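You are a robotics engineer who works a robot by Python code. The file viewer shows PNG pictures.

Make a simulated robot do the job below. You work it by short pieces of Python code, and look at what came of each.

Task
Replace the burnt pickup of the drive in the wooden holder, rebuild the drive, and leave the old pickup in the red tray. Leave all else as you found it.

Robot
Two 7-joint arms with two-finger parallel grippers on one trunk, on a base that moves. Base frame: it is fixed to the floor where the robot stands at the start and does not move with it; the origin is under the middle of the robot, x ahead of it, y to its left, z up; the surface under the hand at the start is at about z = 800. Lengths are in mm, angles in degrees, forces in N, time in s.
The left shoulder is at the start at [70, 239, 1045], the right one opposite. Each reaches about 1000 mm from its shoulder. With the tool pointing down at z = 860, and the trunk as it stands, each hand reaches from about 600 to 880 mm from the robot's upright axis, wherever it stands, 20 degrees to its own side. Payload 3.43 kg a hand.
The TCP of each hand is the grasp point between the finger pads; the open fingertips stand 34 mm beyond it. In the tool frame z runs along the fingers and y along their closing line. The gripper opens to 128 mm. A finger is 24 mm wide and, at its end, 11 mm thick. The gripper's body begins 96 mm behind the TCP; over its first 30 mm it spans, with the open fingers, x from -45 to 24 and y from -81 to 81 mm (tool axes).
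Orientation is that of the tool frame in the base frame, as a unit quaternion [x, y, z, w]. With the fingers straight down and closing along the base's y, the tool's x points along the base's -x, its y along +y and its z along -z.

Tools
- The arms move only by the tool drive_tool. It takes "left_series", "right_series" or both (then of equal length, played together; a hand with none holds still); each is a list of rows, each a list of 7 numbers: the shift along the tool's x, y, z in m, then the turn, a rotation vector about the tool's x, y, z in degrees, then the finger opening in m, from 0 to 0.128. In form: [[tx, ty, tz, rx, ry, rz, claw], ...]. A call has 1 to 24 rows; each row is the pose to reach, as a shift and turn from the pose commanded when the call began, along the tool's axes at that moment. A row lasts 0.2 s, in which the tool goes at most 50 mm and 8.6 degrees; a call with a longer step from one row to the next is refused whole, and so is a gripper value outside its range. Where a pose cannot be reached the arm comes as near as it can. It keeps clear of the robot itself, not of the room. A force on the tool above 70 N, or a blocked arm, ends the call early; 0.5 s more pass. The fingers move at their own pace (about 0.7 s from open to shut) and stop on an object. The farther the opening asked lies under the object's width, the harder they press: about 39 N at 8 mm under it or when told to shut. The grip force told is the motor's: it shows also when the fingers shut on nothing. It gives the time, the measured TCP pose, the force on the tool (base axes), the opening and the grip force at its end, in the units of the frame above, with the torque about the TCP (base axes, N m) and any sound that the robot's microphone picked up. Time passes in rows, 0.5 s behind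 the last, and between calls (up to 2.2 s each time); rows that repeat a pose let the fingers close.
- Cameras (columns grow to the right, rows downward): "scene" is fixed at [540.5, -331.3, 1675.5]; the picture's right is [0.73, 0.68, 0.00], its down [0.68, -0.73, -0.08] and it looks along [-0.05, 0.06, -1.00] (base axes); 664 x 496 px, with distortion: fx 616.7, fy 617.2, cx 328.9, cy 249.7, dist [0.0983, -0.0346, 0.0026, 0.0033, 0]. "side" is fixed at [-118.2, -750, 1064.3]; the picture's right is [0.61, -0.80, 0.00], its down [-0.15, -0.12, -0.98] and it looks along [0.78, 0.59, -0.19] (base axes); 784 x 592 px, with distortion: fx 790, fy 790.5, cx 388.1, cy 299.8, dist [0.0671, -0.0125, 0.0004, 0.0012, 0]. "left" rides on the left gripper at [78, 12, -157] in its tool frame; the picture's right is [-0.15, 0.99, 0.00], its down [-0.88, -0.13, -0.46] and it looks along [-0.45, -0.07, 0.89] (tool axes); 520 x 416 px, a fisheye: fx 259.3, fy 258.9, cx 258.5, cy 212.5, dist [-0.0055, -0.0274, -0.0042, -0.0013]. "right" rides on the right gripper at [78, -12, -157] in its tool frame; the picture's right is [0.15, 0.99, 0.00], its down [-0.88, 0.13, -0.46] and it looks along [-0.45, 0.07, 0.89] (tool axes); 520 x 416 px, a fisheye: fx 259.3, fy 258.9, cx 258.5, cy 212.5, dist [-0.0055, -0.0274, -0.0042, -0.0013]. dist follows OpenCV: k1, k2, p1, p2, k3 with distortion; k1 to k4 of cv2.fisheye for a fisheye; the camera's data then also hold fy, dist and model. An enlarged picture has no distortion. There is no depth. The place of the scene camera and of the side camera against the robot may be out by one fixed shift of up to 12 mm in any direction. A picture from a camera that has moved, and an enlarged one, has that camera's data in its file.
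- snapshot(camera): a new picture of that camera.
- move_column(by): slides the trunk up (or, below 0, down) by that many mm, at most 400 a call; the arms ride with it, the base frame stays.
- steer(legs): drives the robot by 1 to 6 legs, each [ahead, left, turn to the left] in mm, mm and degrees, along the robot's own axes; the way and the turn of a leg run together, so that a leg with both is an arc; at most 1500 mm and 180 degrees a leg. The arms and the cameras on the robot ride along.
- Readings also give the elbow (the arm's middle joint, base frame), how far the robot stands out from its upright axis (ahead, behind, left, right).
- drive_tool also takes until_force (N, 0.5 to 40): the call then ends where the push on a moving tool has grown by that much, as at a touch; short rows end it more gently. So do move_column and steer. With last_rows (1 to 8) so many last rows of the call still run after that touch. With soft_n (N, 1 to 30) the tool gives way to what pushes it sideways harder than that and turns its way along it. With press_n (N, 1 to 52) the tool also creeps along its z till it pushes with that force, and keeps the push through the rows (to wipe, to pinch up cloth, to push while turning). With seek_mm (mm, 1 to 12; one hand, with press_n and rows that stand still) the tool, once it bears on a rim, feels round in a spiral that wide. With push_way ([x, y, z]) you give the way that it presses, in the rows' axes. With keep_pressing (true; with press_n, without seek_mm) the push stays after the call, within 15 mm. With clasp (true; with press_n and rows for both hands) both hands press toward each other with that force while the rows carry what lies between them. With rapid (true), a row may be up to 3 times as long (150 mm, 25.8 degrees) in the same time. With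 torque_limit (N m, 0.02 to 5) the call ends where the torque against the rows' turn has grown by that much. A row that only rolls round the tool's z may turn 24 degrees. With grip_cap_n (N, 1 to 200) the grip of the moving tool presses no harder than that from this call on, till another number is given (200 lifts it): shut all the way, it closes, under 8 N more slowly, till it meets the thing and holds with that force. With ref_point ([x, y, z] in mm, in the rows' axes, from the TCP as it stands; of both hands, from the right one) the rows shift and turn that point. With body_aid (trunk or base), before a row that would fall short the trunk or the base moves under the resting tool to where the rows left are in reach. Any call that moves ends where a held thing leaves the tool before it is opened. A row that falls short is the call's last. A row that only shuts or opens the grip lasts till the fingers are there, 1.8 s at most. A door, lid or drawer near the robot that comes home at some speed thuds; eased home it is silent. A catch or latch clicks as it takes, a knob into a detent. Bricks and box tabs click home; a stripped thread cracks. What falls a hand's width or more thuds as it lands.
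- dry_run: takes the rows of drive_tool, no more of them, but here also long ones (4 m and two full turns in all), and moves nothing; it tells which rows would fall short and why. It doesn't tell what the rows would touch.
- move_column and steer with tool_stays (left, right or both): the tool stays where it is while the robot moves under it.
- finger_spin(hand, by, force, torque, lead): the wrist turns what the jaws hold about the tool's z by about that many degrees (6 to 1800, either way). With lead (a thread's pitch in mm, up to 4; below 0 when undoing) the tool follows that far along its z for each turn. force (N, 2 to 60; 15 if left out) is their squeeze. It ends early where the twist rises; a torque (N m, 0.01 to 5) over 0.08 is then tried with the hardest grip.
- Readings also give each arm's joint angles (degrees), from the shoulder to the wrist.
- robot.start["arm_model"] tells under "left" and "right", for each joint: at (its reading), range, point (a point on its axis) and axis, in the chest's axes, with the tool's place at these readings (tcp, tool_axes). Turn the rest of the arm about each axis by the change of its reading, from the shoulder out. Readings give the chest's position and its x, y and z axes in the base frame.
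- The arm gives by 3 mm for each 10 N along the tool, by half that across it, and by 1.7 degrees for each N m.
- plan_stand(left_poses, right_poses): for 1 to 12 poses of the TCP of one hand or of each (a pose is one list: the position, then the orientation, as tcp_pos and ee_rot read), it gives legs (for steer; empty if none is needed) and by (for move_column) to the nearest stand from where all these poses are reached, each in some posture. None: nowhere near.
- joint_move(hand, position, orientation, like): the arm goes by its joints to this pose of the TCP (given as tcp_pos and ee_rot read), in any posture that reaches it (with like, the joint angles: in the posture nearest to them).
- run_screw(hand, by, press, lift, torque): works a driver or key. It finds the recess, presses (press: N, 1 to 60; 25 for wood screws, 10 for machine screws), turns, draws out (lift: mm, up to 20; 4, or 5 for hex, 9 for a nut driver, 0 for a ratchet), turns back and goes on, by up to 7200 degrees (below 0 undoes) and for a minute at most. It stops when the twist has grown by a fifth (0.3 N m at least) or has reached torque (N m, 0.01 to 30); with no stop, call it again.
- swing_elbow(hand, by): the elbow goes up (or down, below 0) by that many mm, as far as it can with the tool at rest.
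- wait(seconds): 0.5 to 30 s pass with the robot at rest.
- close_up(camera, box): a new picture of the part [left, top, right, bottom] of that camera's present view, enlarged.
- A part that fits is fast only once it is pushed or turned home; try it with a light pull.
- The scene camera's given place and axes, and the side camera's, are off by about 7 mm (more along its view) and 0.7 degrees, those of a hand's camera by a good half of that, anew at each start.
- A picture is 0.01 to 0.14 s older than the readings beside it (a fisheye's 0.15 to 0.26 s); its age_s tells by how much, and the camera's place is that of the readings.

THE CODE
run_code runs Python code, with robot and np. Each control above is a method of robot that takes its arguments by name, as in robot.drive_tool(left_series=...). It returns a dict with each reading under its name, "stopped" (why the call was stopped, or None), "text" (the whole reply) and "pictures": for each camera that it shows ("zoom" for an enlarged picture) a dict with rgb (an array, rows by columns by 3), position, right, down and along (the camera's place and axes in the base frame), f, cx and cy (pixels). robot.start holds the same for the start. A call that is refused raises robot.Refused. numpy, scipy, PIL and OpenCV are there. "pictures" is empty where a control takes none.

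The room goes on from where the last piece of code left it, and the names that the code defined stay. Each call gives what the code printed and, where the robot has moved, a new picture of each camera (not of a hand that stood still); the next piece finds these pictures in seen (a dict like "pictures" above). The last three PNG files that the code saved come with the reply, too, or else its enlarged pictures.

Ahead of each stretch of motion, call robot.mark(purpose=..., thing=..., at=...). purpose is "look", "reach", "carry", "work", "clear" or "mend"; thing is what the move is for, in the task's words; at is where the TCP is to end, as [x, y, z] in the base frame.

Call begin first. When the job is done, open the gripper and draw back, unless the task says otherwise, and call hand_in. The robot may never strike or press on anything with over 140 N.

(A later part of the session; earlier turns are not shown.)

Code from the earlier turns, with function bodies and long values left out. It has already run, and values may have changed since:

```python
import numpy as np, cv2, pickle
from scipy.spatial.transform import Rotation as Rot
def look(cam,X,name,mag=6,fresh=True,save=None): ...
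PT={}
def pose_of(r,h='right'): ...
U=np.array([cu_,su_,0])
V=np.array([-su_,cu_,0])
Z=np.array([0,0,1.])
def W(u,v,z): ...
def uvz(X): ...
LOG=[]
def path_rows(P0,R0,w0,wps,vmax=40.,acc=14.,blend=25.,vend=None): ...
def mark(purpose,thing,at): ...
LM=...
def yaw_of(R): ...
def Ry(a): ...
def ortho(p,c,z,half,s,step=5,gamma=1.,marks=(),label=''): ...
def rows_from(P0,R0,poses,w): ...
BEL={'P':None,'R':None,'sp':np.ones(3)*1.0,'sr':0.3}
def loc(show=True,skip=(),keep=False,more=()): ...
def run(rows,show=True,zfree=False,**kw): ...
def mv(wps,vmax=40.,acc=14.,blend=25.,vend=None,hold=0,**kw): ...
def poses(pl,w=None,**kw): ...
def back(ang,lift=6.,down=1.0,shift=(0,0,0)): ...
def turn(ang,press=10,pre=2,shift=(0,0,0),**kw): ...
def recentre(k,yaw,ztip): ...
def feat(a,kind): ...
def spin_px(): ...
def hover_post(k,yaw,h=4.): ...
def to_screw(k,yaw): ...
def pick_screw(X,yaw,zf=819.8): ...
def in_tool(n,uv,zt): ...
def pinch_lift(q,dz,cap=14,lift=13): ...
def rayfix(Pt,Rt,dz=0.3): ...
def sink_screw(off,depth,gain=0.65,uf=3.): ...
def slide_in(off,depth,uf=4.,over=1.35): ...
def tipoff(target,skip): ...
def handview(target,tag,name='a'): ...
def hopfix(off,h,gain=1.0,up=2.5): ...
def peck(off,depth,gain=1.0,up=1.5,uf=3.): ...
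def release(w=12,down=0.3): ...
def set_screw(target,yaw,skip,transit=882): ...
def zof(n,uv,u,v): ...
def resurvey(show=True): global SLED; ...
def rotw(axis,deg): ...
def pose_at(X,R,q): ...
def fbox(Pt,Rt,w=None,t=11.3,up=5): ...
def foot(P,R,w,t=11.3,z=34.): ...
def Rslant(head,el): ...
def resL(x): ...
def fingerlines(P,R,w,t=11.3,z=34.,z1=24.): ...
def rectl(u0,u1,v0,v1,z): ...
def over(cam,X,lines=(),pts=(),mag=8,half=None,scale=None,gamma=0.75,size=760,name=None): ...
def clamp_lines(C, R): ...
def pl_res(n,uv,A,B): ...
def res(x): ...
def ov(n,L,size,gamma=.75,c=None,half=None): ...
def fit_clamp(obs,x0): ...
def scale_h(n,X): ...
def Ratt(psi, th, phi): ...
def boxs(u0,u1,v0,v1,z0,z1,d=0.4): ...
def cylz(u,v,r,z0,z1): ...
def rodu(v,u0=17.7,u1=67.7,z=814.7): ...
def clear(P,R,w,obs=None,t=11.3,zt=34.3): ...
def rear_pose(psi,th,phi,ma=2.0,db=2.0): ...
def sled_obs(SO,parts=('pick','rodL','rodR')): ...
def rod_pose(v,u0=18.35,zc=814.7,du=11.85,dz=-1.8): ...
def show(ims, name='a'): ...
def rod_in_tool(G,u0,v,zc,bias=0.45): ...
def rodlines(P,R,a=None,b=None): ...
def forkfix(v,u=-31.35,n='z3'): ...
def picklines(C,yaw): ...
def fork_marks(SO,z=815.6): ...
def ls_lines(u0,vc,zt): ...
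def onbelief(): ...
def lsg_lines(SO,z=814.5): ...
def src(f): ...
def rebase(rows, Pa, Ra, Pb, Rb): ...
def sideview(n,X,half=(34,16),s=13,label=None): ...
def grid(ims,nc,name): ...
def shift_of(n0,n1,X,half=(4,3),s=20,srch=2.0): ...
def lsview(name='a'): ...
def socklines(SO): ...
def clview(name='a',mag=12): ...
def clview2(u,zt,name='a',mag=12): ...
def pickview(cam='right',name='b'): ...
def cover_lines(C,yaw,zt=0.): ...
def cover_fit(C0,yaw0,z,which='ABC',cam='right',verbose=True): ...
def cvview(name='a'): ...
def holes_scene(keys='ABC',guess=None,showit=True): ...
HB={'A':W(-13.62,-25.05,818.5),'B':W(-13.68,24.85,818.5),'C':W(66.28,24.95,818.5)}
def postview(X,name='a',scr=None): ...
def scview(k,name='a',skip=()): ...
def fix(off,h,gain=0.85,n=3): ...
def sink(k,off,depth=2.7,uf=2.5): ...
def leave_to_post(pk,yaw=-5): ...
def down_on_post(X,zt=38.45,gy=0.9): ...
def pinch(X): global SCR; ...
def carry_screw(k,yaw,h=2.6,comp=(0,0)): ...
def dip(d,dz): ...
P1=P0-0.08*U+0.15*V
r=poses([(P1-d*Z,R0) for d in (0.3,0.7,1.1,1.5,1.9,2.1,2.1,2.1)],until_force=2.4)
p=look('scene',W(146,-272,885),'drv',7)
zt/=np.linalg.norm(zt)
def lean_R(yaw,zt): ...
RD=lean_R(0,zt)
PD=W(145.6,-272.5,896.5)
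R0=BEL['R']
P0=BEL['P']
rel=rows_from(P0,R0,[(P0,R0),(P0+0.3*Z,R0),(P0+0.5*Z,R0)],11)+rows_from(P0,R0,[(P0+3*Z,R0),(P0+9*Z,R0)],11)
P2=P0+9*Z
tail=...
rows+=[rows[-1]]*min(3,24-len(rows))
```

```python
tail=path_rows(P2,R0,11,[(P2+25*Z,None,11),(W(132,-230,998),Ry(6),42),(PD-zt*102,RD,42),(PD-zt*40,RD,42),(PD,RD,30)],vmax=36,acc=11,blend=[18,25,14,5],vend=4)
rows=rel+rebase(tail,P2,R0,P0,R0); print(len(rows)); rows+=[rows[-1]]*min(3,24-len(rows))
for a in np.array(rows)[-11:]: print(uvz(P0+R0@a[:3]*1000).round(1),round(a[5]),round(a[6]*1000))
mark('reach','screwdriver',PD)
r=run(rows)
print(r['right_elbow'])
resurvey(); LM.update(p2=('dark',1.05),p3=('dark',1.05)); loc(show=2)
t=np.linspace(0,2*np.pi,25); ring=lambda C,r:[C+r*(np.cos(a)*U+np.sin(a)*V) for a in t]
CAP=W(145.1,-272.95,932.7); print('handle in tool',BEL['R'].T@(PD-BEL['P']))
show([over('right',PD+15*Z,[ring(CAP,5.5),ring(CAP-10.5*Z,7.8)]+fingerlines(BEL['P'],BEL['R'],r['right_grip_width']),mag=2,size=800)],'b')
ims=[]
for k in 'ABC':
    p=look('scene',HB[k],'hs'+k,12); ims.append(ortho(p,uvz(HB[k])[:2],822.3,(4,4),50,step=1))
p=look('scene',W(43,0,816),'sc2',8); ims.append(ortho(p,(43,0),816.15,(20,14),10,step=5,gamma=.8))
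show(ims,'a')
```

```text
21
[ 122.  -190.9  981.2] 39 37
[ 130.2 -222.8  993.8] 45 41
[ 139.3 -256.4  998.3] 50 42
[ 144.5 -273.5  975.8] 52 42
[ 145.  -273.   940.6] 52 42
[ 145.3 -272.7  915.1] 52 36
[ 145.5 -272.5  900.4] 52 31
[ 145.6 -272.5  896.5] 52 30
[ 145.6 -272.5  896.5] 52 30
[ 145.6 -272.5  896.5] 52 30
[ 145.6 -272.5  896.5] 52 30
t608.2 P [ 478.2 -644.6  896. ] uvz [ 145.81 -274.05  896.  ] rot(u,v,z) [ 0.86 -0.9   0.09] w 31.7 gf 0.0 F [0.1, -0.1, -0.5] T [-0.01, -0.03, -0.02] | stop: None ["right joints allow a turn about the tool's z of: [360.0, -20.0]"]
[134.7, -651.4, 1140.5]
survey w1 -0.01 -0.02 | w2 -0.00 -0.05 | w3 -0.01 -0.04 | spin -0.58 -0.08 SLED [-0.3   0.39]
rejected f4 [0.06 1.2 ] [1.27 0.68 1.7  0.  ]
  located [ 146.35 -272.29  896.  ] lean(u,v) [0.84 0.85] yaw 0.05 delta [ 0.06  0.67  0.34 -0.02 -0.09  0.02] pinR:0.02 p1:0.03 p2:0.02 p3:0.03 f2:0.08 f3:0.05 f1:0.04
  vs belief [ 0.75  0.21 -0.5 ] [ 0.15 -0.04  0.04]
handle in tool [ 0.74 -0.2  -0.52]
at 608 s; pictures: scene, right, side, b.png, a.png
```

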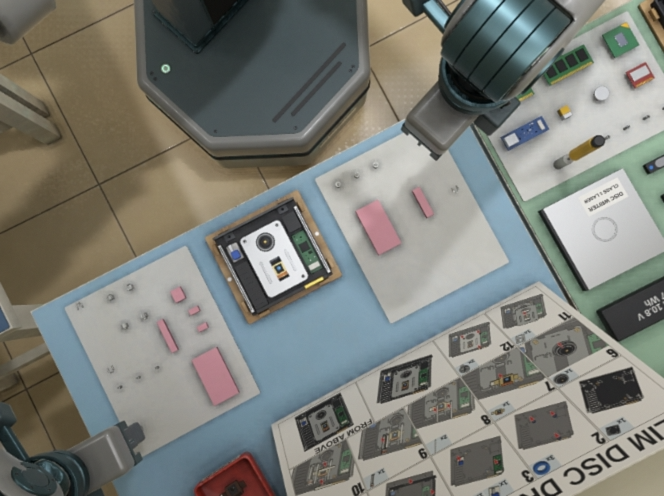

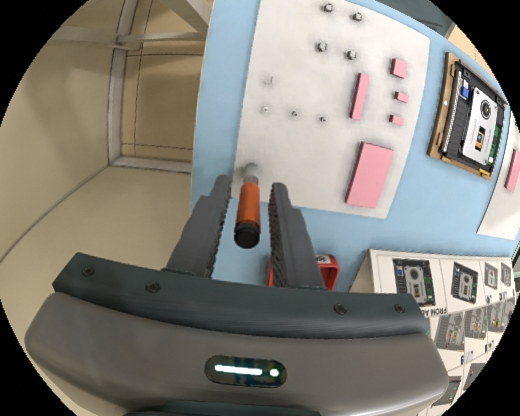

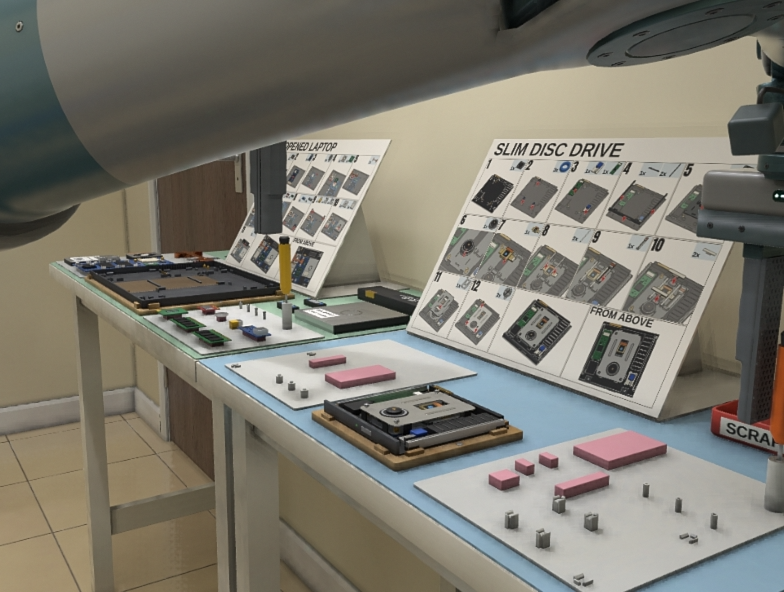

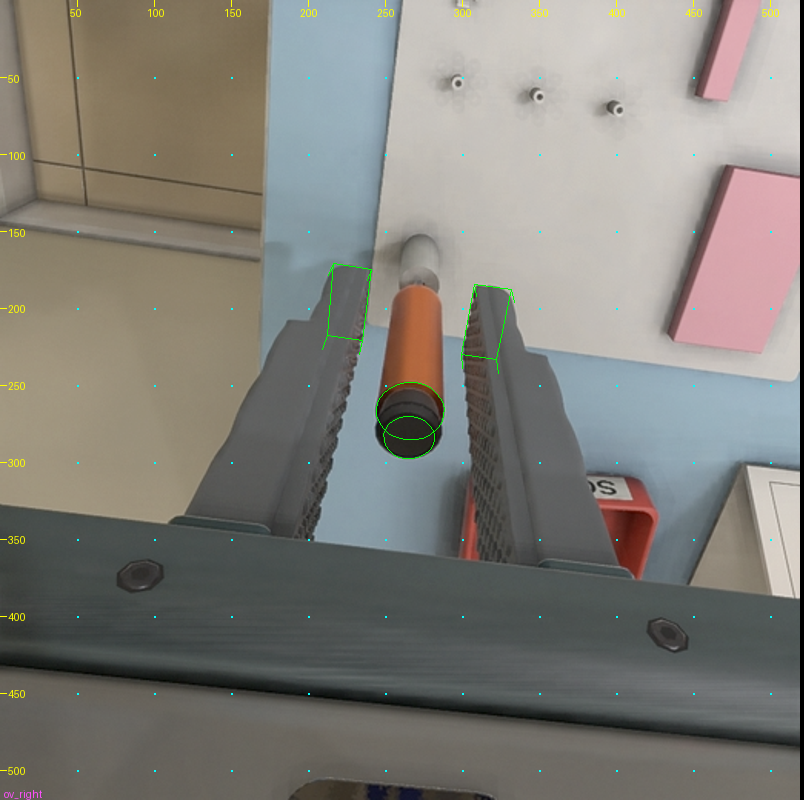

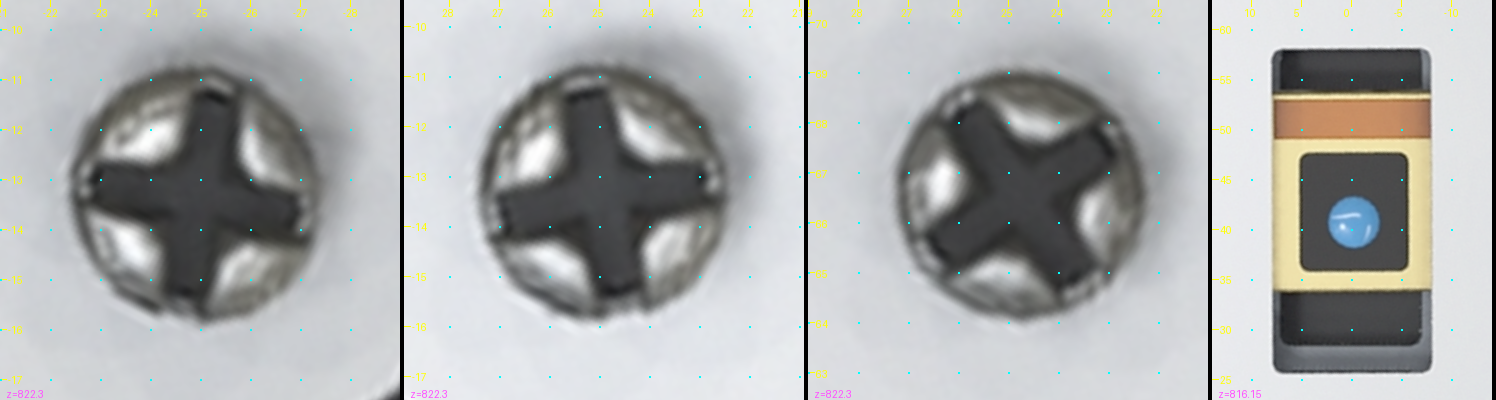

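```python
PT['sA'],PT['sB'],PT['sC']=W(-13.28,-24.92,821.4),W(-13.33,24.95,821.4),W(66.53,24.8,821.4)
R0=BEL['R']; P1=BEL['P']+R0@np.array([0.6,-0.15,-0.4])
r=run(rows_from(BEL['P'],R0,[(P1,R0)]*2,24)+rows_from(BEL['P'],R0,[(P1,R0)]*4,0),grip_cap_n=200)
Pt,Rt=loc(); tipW=W(146.4+0.5,-271.8+0.45,801.5); print('tip in tool',Rt.T@(tipW-Pt),'cap in tool',Rt.T@(CAP-Pt))
GRIP_D=(Pt.copy(),Rt.copy())
TIP=np.array([Rt.T@(tipW-Pt)][0]); TIP[1]=0.15
R1=Ry(45); tg=np.r_[PT['sA'][:2],827.5]-R1@TIP
mark('carry','screwdriver',tg)
ax=Rt[:,2]
r=mv([(Pt-ax*56,Rt,0),(np.r_[tg[:2]+(15*U-20*V)[:2],950],R1,0),(tg+8*Z,R1,0),(tg,R1,0)],vmax=40,acc=10,blend=[10,20,6],vend=3,hold=3)
loc()
def tipview(k,name='a',mag=18):
    Pt,Rt=BEL['P'],BEL['R']; tip=Pt+Rt@TIP; print('tip off',uvz(tip)-uvz(PT[k]),'tip z',tip[2])
    L=[[tip,tip-Rt[:,2]*14],ring(tip-Rt[:,2]*5,1.5),ring(PT[k]-1.2*Z,2.5)]
    X=PT[k]+3*Z; look('side',X,'sv1',mag); look('right',X,'sv2',14)
    show([ov('sv1',L,620,c=X,half=(170,200)),ov('sv1',[],620,c=X,half=(170,200)),ov('sv2',L,620,c=X,half=(130,150))],name)
tipview('sA')
```

```text
t610.0 P [ 477.8 -644.3  896.2] uvz [ 145.33 -273.9   896.2 ] rot(u,v,z) [ 0.76 -1.03 -0.15] w 15.3 gf 38.9 F [-0.9, 0.2, -0.3] T [-0.02, 0.08, 0.01] | stop: None ["right joints allow a turn about the tool's z of: [360.0, -20.0]"]
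  located [ 145.11 -272.61  896.06] lean(u,v) [0.84 0.73] yaw 0.02 delta [-0.84  1.15 -0.16  0.   -0.04  0.04] pinR:0.03 p1:0.05 p2:0.05 p3:0.02 f2:0.08 f3:0.08 f1:0.07
  vs belief [-0.64 -0.16 -0.33] [-0.12  0.   -0.02]
tip in tool [-0.41  0.06 94.58] cap in tool [ -0.53   0.12 -36.64]
t613.5 P [ 413.6 -355.7  923.5] uvz [-14.27 -25.03 923.5 ] rot(u,v,z) [ 0.02 -0.12 44.84] w 15.3 gf 38.7 F [0.3, 0.0, -1.0] T [0.04, 0.03, 0.0] | stop: None ["right joints allow a turn about the tool's z of: [340.0, -20.0]"]
  located [-14.12 -25.63 922.54] lean(u,v) [ 0.05 -0.02] yaw 44.92 delta [-0.05  0.42  0.06  0.05 -0.03  0.06] pinR:0.08 p1:0.05 p2:0.01 f2:0.14 f3:0.10 f1:0.13
  vs belief [-0.66 -0.32  0.46] [-0.02 -0.05 -0.08]
tip off [-0.57 -0.34  6.56] tip z 827.9571568044929
at 614 s; pictures: scene, right, side, a.png
```

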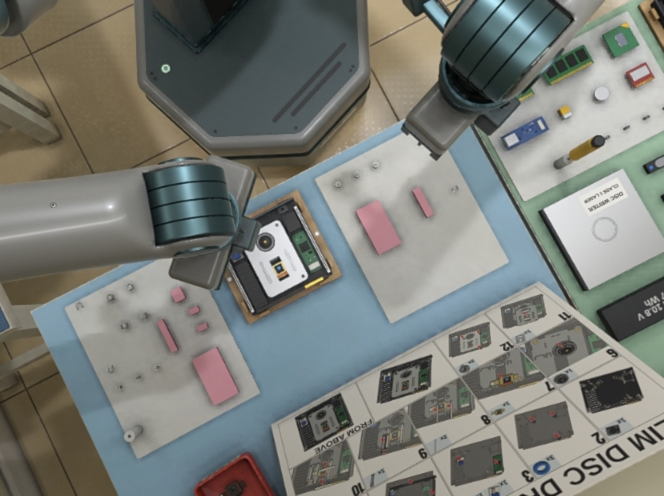

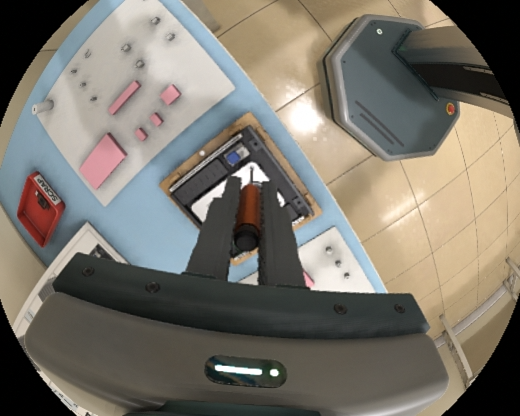

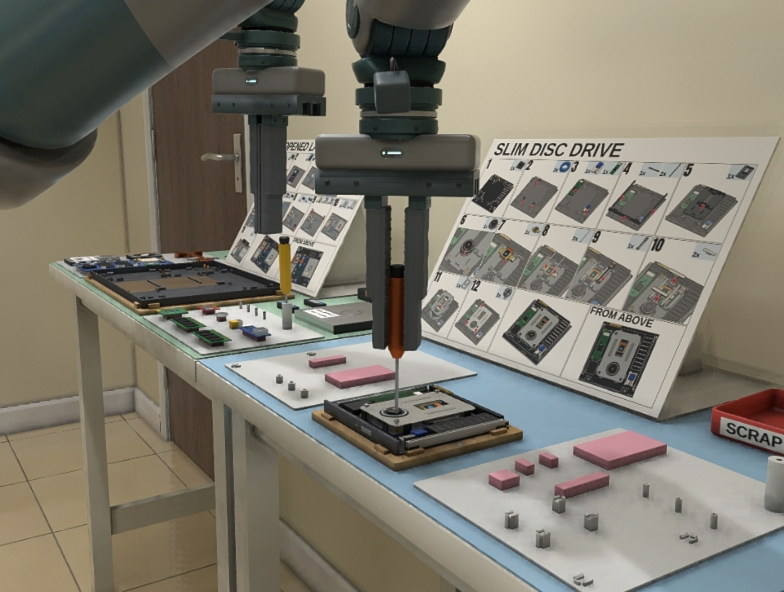

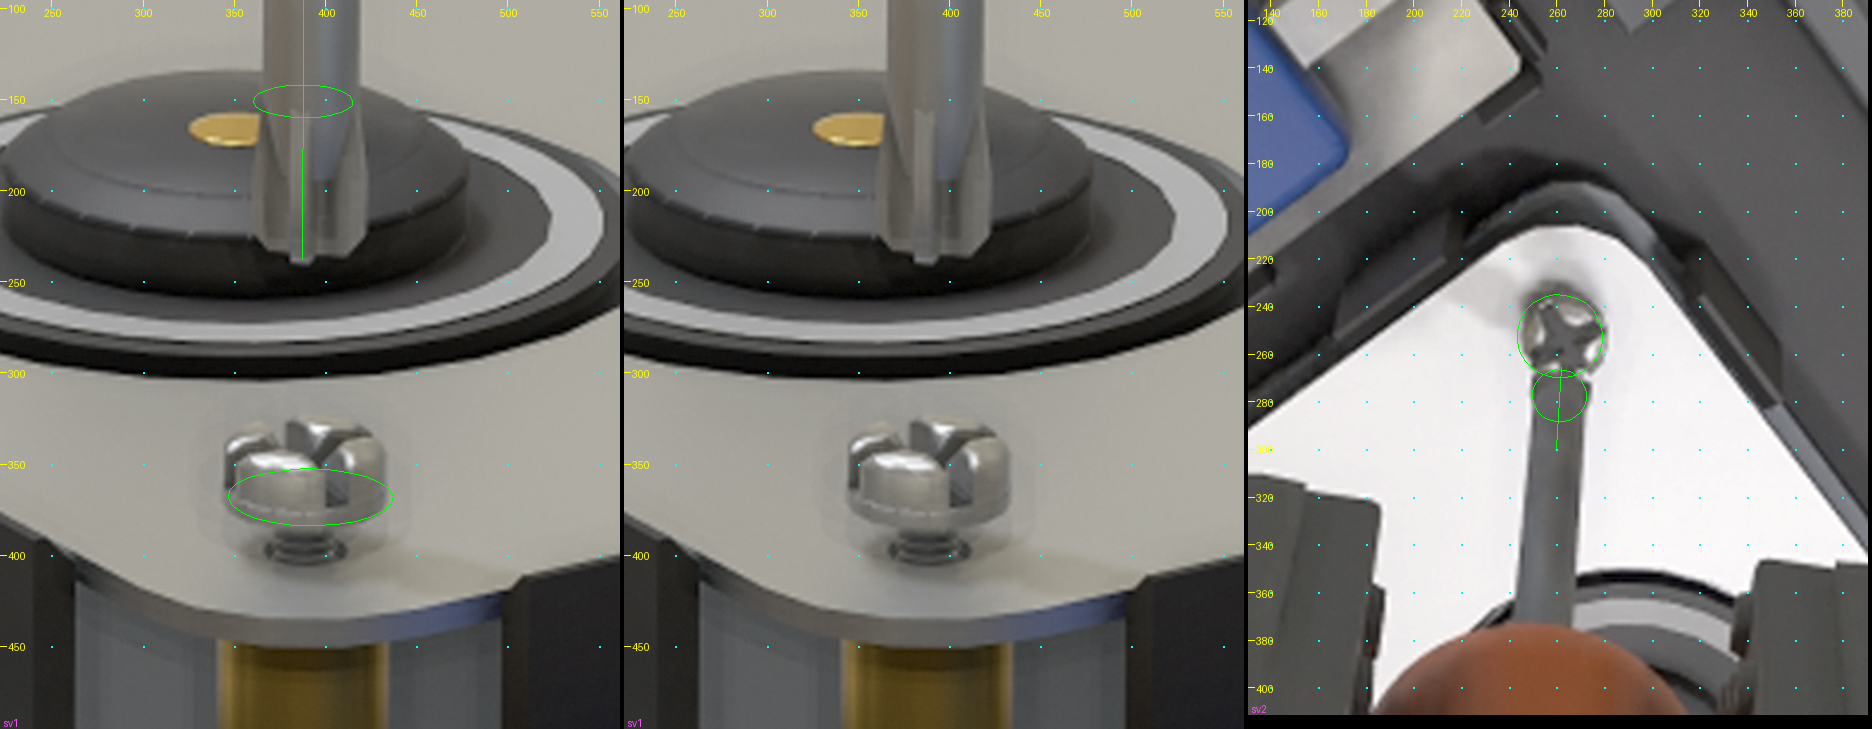

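```python
TIP=np.array([-0.4,-0.07,94.4]); RP=[float(x) for x in TIP]
PT['sA']=W(-13.4,-24.85,821.4)
mark('work','screw',np.r_[PT['sA'][:2],820.7]-Ry(-5)@TIP)
f=lambda y,z:(np.r_[PT['sA'][:2],z]-Ry(y)@TIP,Ry(y))
r=poses([f(39,827.3),f(31,826.6),f(23,825.9),f(15,825.2),f(7,824.6),f(0,824.1),f(-5,823.7),f(-5,823.6),f(-5,823.6),f(-5,823.6)])
loc(); tipview('sA')
```

```text
t615.6 P [ 414.5 -356.   919.1] uvz [-13.32 -25.   919.1 ] rot(u,v,z) [-0.09 -0.13 -5.16] w 15.3 gf 39.0 F [-0.2, -0.1, -0.8] T [0.03, 0.03, 0.04] | stop: None ["right joints allow a turn about the tool's z of: [290.0, -70.0]"]
  located [-13.29 -24.59 917.6 ] lean(u,v) [ 0.03 -0.18] yaw -5.06 delta [ 0.24 -0.22  0.42  0.09 -0.17  0.02] w1:0.26 w3:0.18 pinL:0.07 p1:0.04 p2:0.03 p3:0.07 f5:0.39 f2:0.20 f3:0.20 f1:0.12
  vs belief [ 0.5   0.16 -0.4 ] [-0.18 -0.03 -0.06]
tip off [ 0.56 -0.13  1.8 ] tip z 823.1963053589251
at 616 s; pictures: scene, right, side, a.png
```

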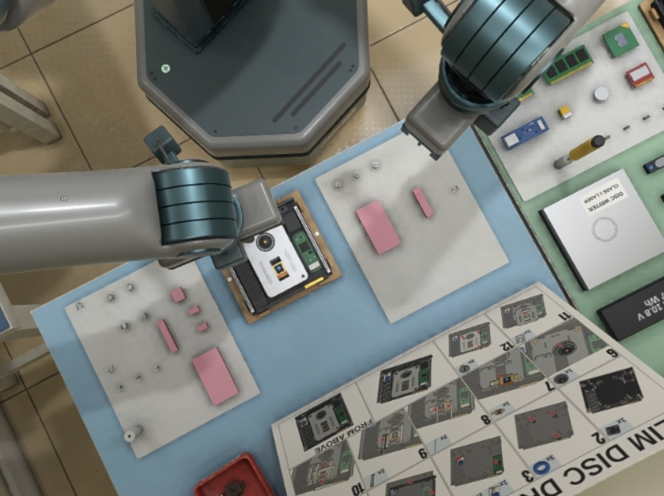

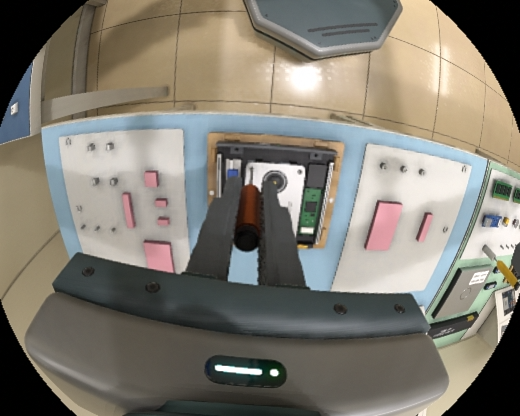

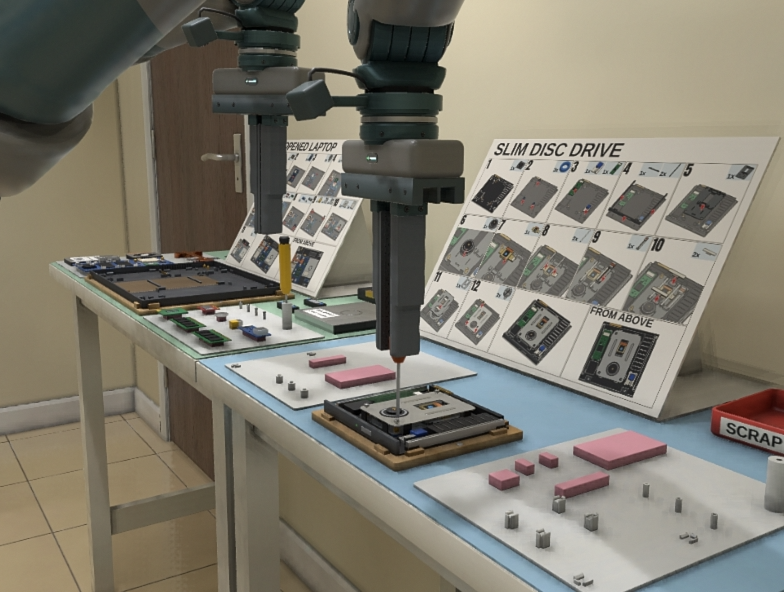

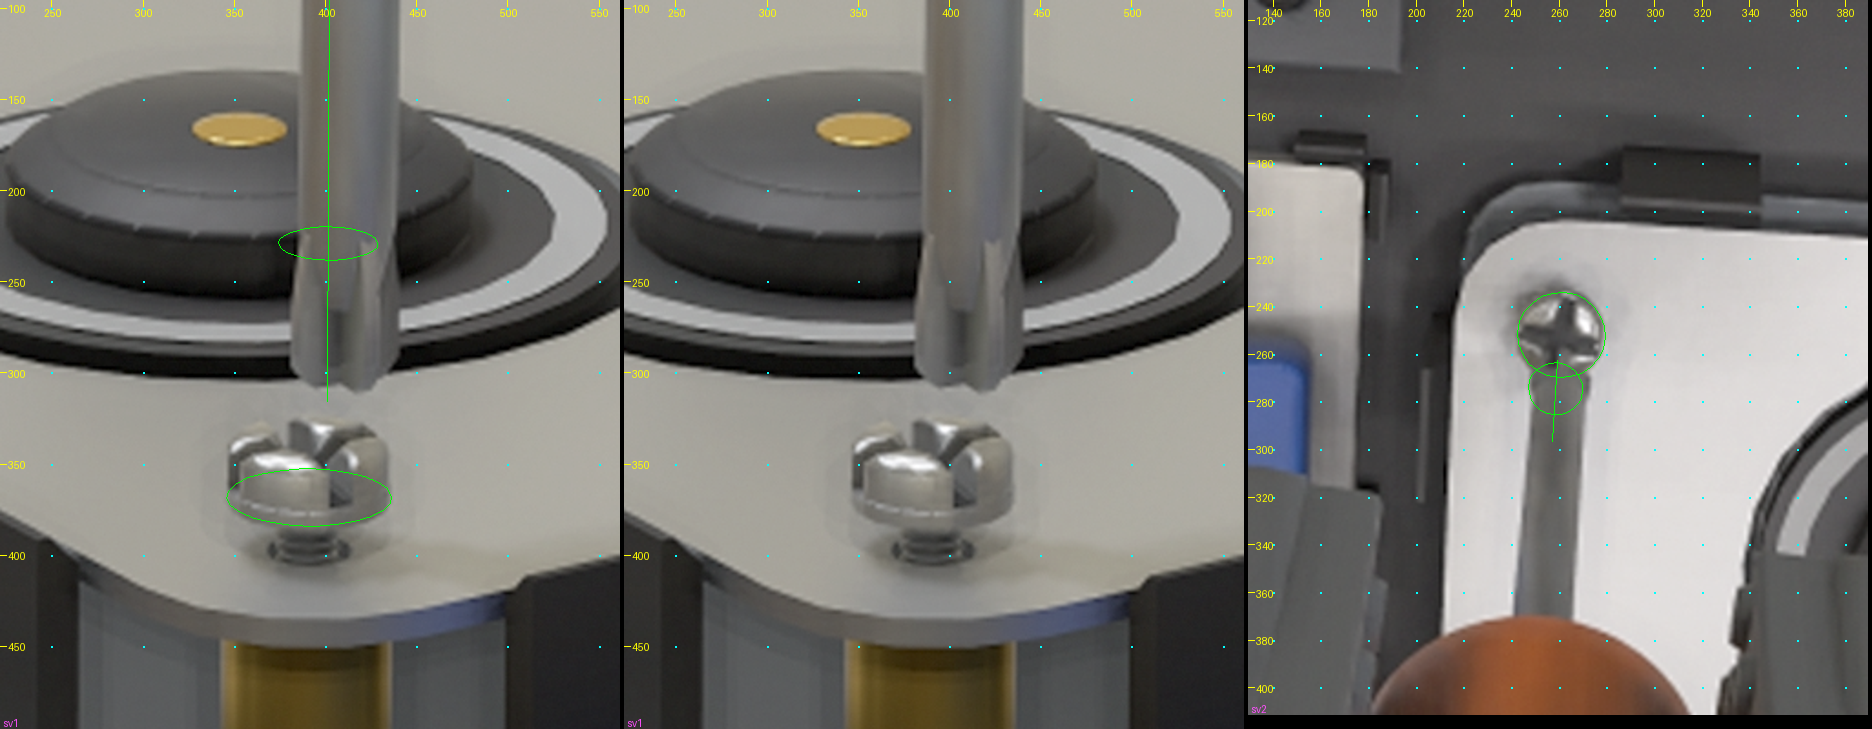

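```python
TIP=np.array([-1.1,0.08,94.3]); RP=[float(x) for x in TIP]
f=lambda y,z:(np.r_[PT['sA'][:2],z]+0.1*U-BEL['R']@TIP,BEL['R'])
r=poses([f(-5,823.2),f(-5,822.8)]+[f(-5,z) for z in(822.2,821.6,821.0,820.4,820.0,820.0,820.0)],until_force=3)
loc(); tipview('sA')
```

```text
t617.6 P [ 412.7 -355.7  915.2] uvz [-15.11 -25.34 915.2 ] rot(u,v,z) [-0.09 -0.13 -5.05] w 15.3 gf 38.8 F [0.5, -1.0, 0.6] T [-0.09, -0.01, 0.0] | stop: None ["right joints allow a turn about the tool's z of: [290.0, -70.0]"]
  located [-14.75 -24.36 914.68] lean(u,v) [ 0.02 -0.24] yaw -4.96 delta [ 0.81  0.37 -0.78  0.05 -0.15  0.06] w1:0.33 w3:0.25 pinL:0.09 p1:0.02 p2:0.04 p3:0.09 f5:0.38 f2:0.17 f3:0.10 f1:0.14
  vs belief [-0.3   0.18  0.38] [-0.06  0.01  0.1 ]
tip off [-0.22  0.07 -1.02] tip z 820.3841149704441
at 618 s; pictures: scene, right, side, a.png
```

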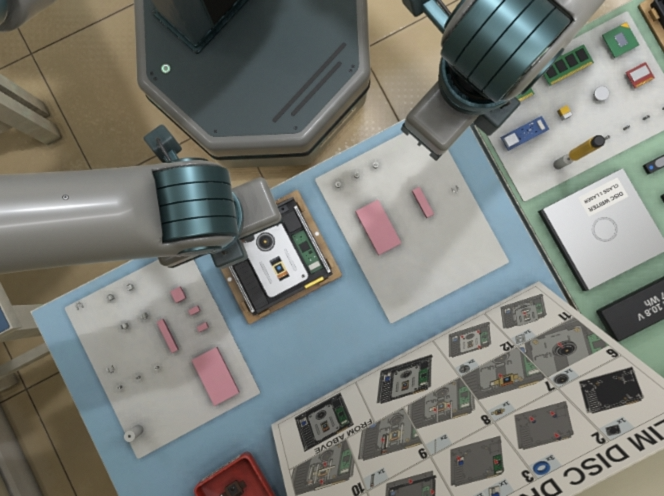

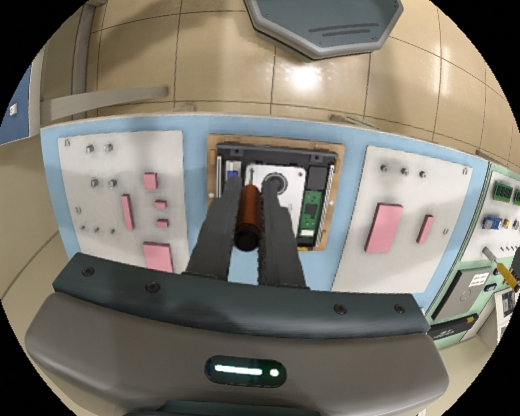

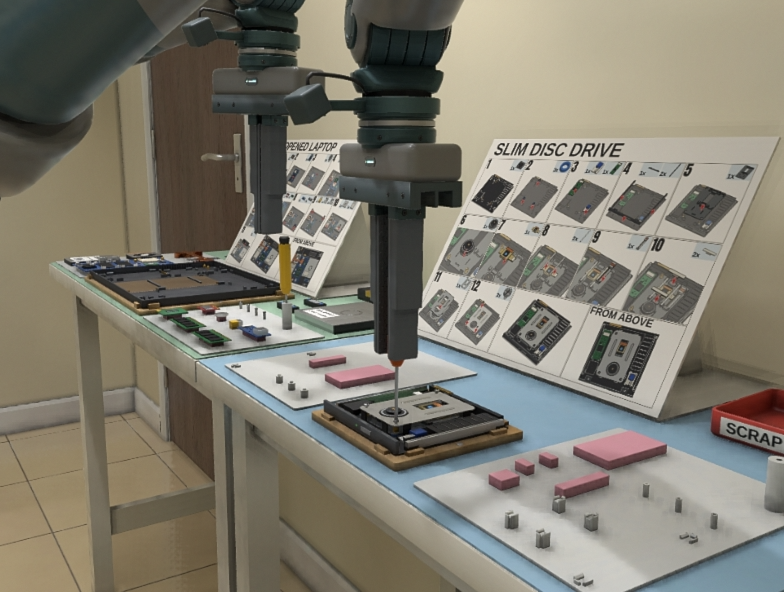

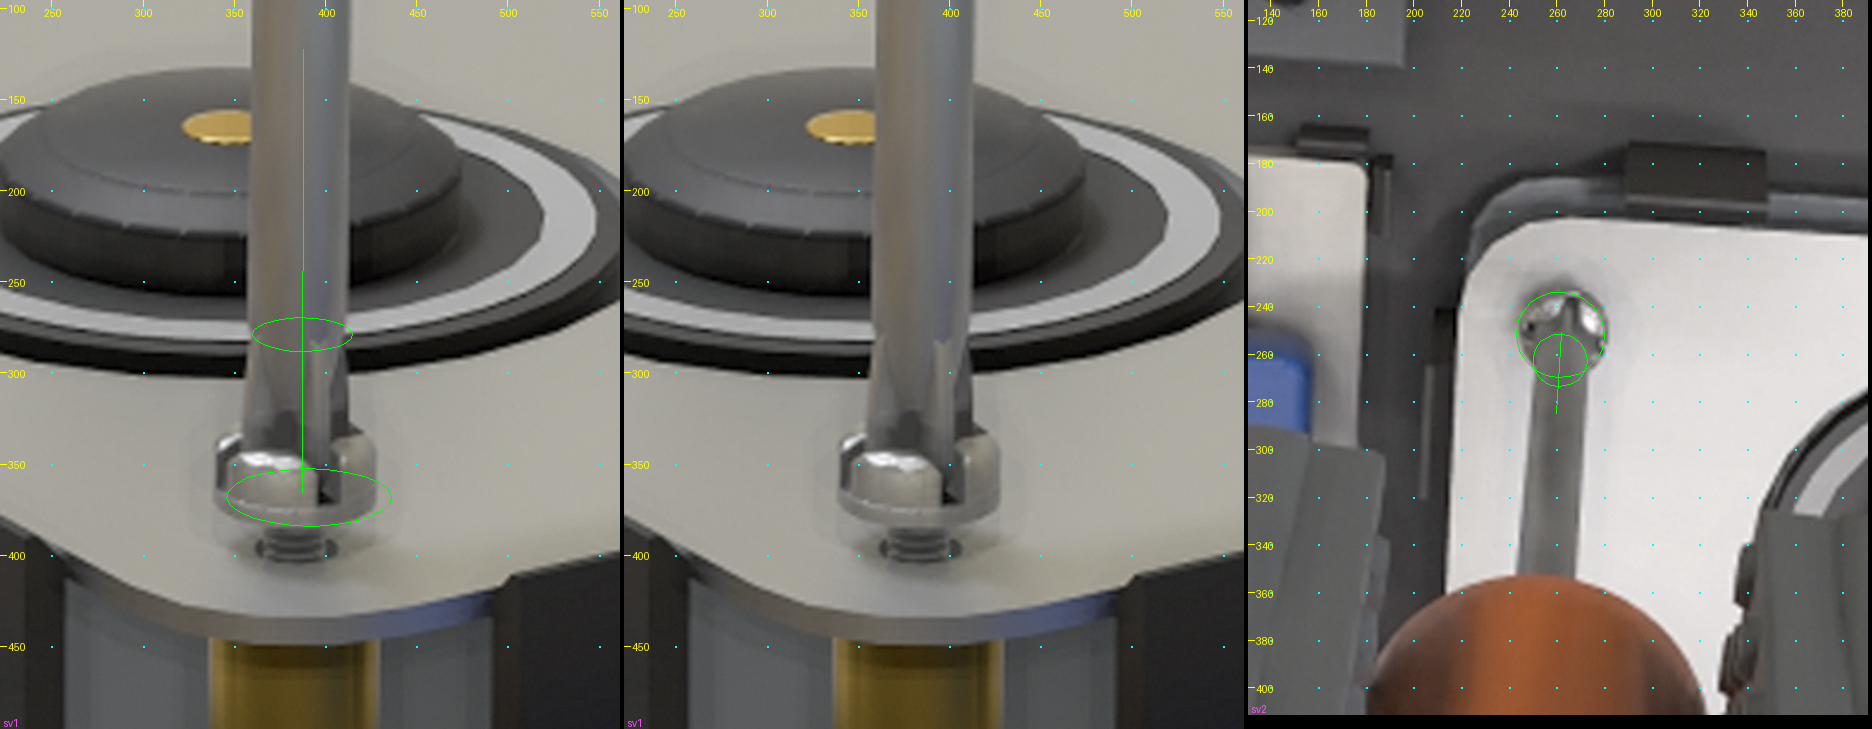

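```python
CR_=[]
def headcrop(k,label=''):
    X=np.r_[PT[k][:2],820.0]; look('side',X,'hc',22); im=sideview('hc',X,(4.5,5),42,label=label); CR_.append(im); return im
def brief(r,tag=''):
    P,R=pose_of(r,'right')
    print(tag,'t%.1f'%r['clock'],'z %.1f'%P[2],'yaw %.0f'%yaw_of(R),'F',r['right_ft_force'],'T',r['right_torque'],'w',r['right_grip_width'],'stop:',r['stopped'],[l for l in r['text'].split('\n') if 'heard' in l or 'right joints allow' in l])
headcrop('sA','start')
r=turn(245,press=7,pre=2,torque_limit=0.1); brief(r); headcrop('sA','1')
show(CR_[-5:],'a')
```

```text
t621.9 z 913.5 yaw 110 F [-0.2, -0.3, 5.6] T [-0.03, 0.09, 0.0] w 15.3 stop: None ["right joints allow a turn about the tool's z of: [40.0, -320.0]"]
at 622 s; pictures: scene, right, side, a.png
```

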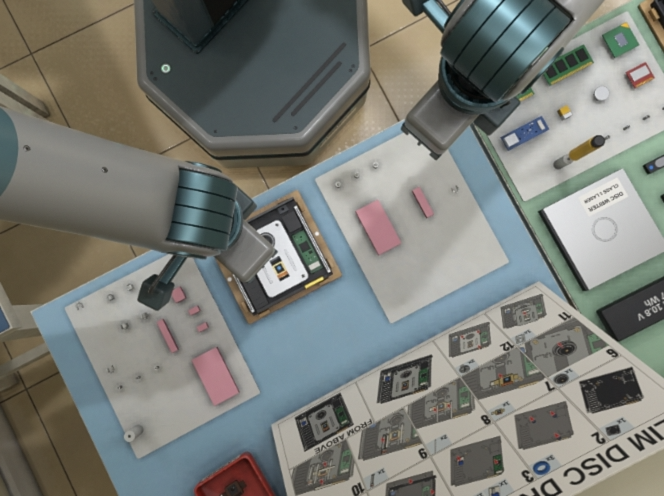

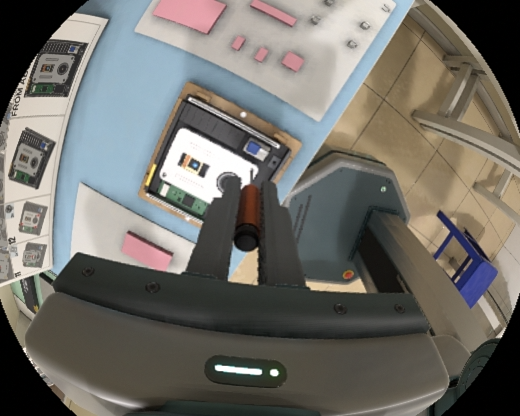

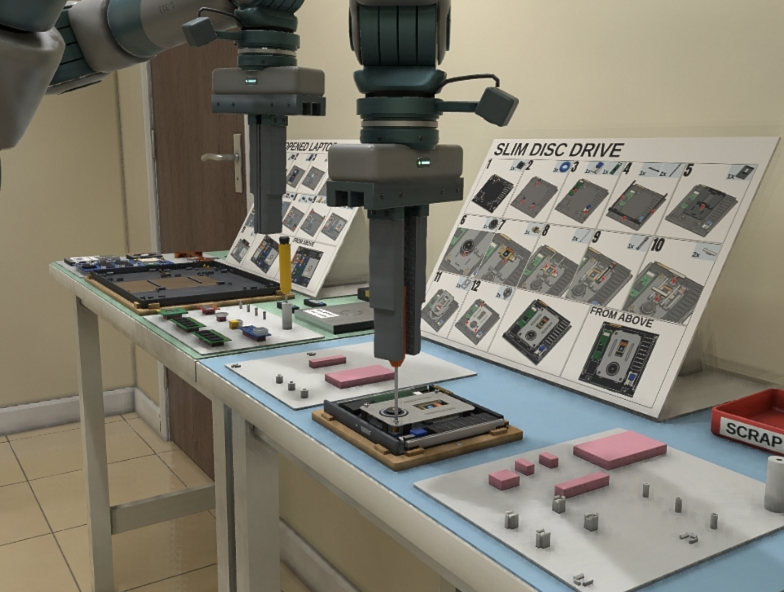

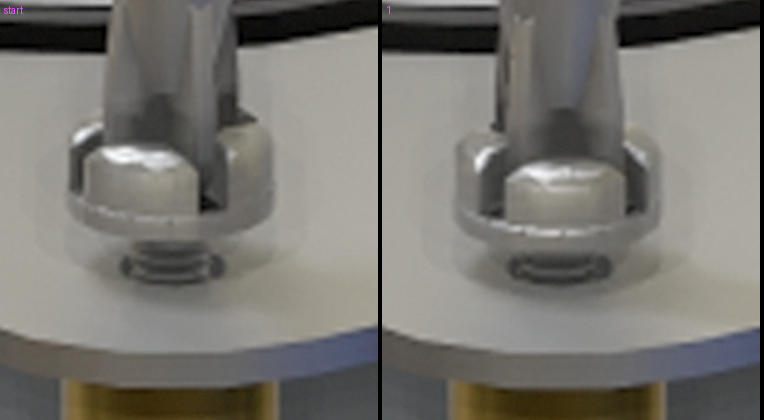

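```python
def stroke(k,yaw0,ang=275,press=8,label='',tl=0.1):
    r=back(-275,lift=6.0)
    if r['stopped']: brief(r,'back'); return r
    d=recentre(k,yaw0,824.0); d=0.7*d if np.linalg.norm(d)>0.5 else d*0
    r=turn(ang,press=press,pre=2,shift=d,torque_limit=tl); brief(r,label); headcrop(k,label); return r
for i in (2,3,4):
    r=stroke('sA',25,label=str(i))
    if r['stopped']: break
show(CR_[-5:],'a')
```

```text
tip off [-0.38  0.58] z 824.7 yaw 24.4
2 t630.0 z 913.9 yaw 110 F [-0.9, 0.9, 5.7] T [0.09, 0.04, -0.01] w 15.3 stop: None ["right joints allow a turn about the tool's z of: [40.0, -320.0]"]
   tip off [-0.37 -0.25] z 824.1 yaw 24.8
3 t638.2 z 916.0 yaw 110 F [-0.5, -0.4, 8.2] T [-0.01, 0.08, -0.02] w 15.3 stop: None ["right joints allow a turn about the tool's z of: [40.0, -320.0]"]
   tip off [-2.45 -2.39] z 823.0 yaw 24.8
4 t646.2 z 915.4 yaw 110 F [-1.6, 0.7, 6.2] T [-0.02, 0.03, -0.01] w 15.3 stop: None ["right joints allow a turn about the tool's z of: [40.0, -320.0]"]
at 646 s; pictures: scene, side, a.png
```

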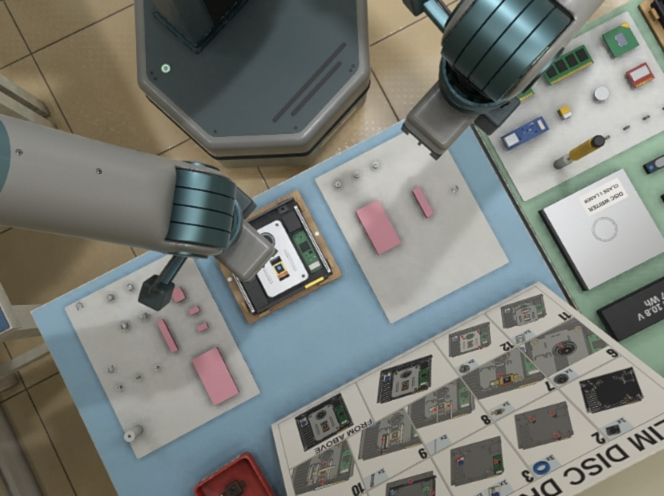

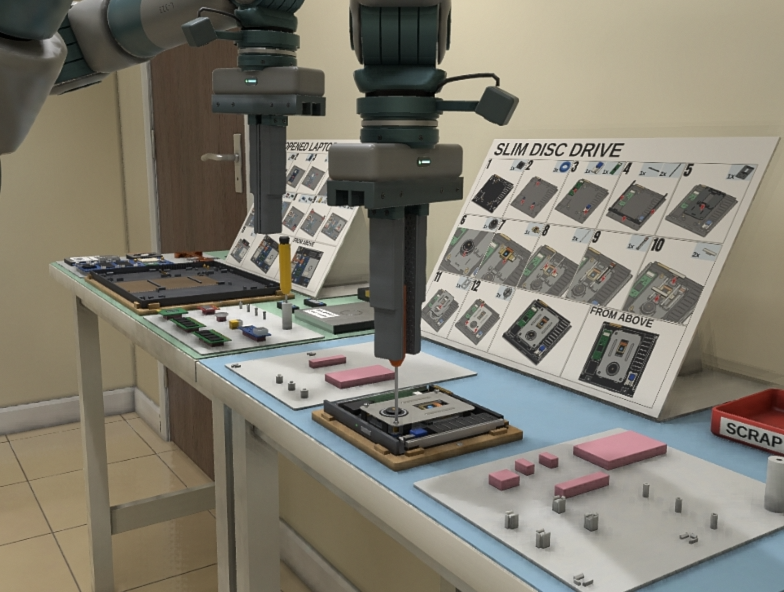

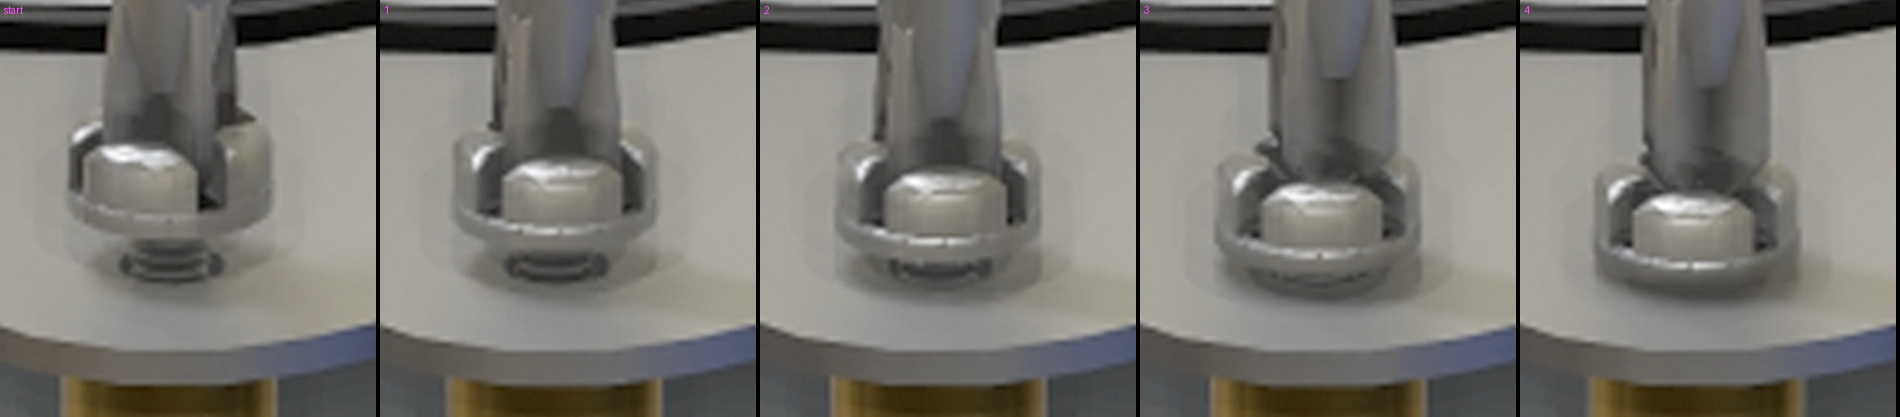

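```python
BEL.update(P=np.r_[PT['sA'][:2],821.0]-Ry(110)@TIP,R=Ry(110),sp=np.array([1.5,1.5,1.5]),sr=0.3)
loc(show=2); tipview('sA')
Pt,Rt=BEL['P'],BEL['R']
L=[[Pt+Rt@TIP,Pt+Rt@np.array([-0.53,0.1,-36.6])],ring(Pt+Rt@np.array([-0.53,0.1,-36.6]),5.5)]
show([over('side',Pt+Rt@np.array([0,0,60.]),L,mag=5,size=900),over('right',Pt+Rt@np.array([0,0,20.]),L,mag=2.5,size=800)],'b')
```

```text
rejected w3 0.0
rejected con [2.94 0.84] [0.51 0.47 1.34 0.  ]
rejected f2 [-2.44  0.44] [0.07 0.   0.54 1.22]
rejected f1 [-3.   1.6] [0.01 0.25 0.73 1.42]
  located [-10.87 -23.   905.66] lean(u,v) [-0.06 -0.04] yaw 110.63 delta [-0.62 -2.91  8.32 -0.03 -0.07 -0.34] pinR:0.35 w2:2.29
  vs belief [ 2.08  2.86 -9.64] [-0.04  0.06  0.63]
tip off [  1.98   2.79 -10.04] tip z 811.355506220468
at 646 s; pictures: a.png, b.png
```

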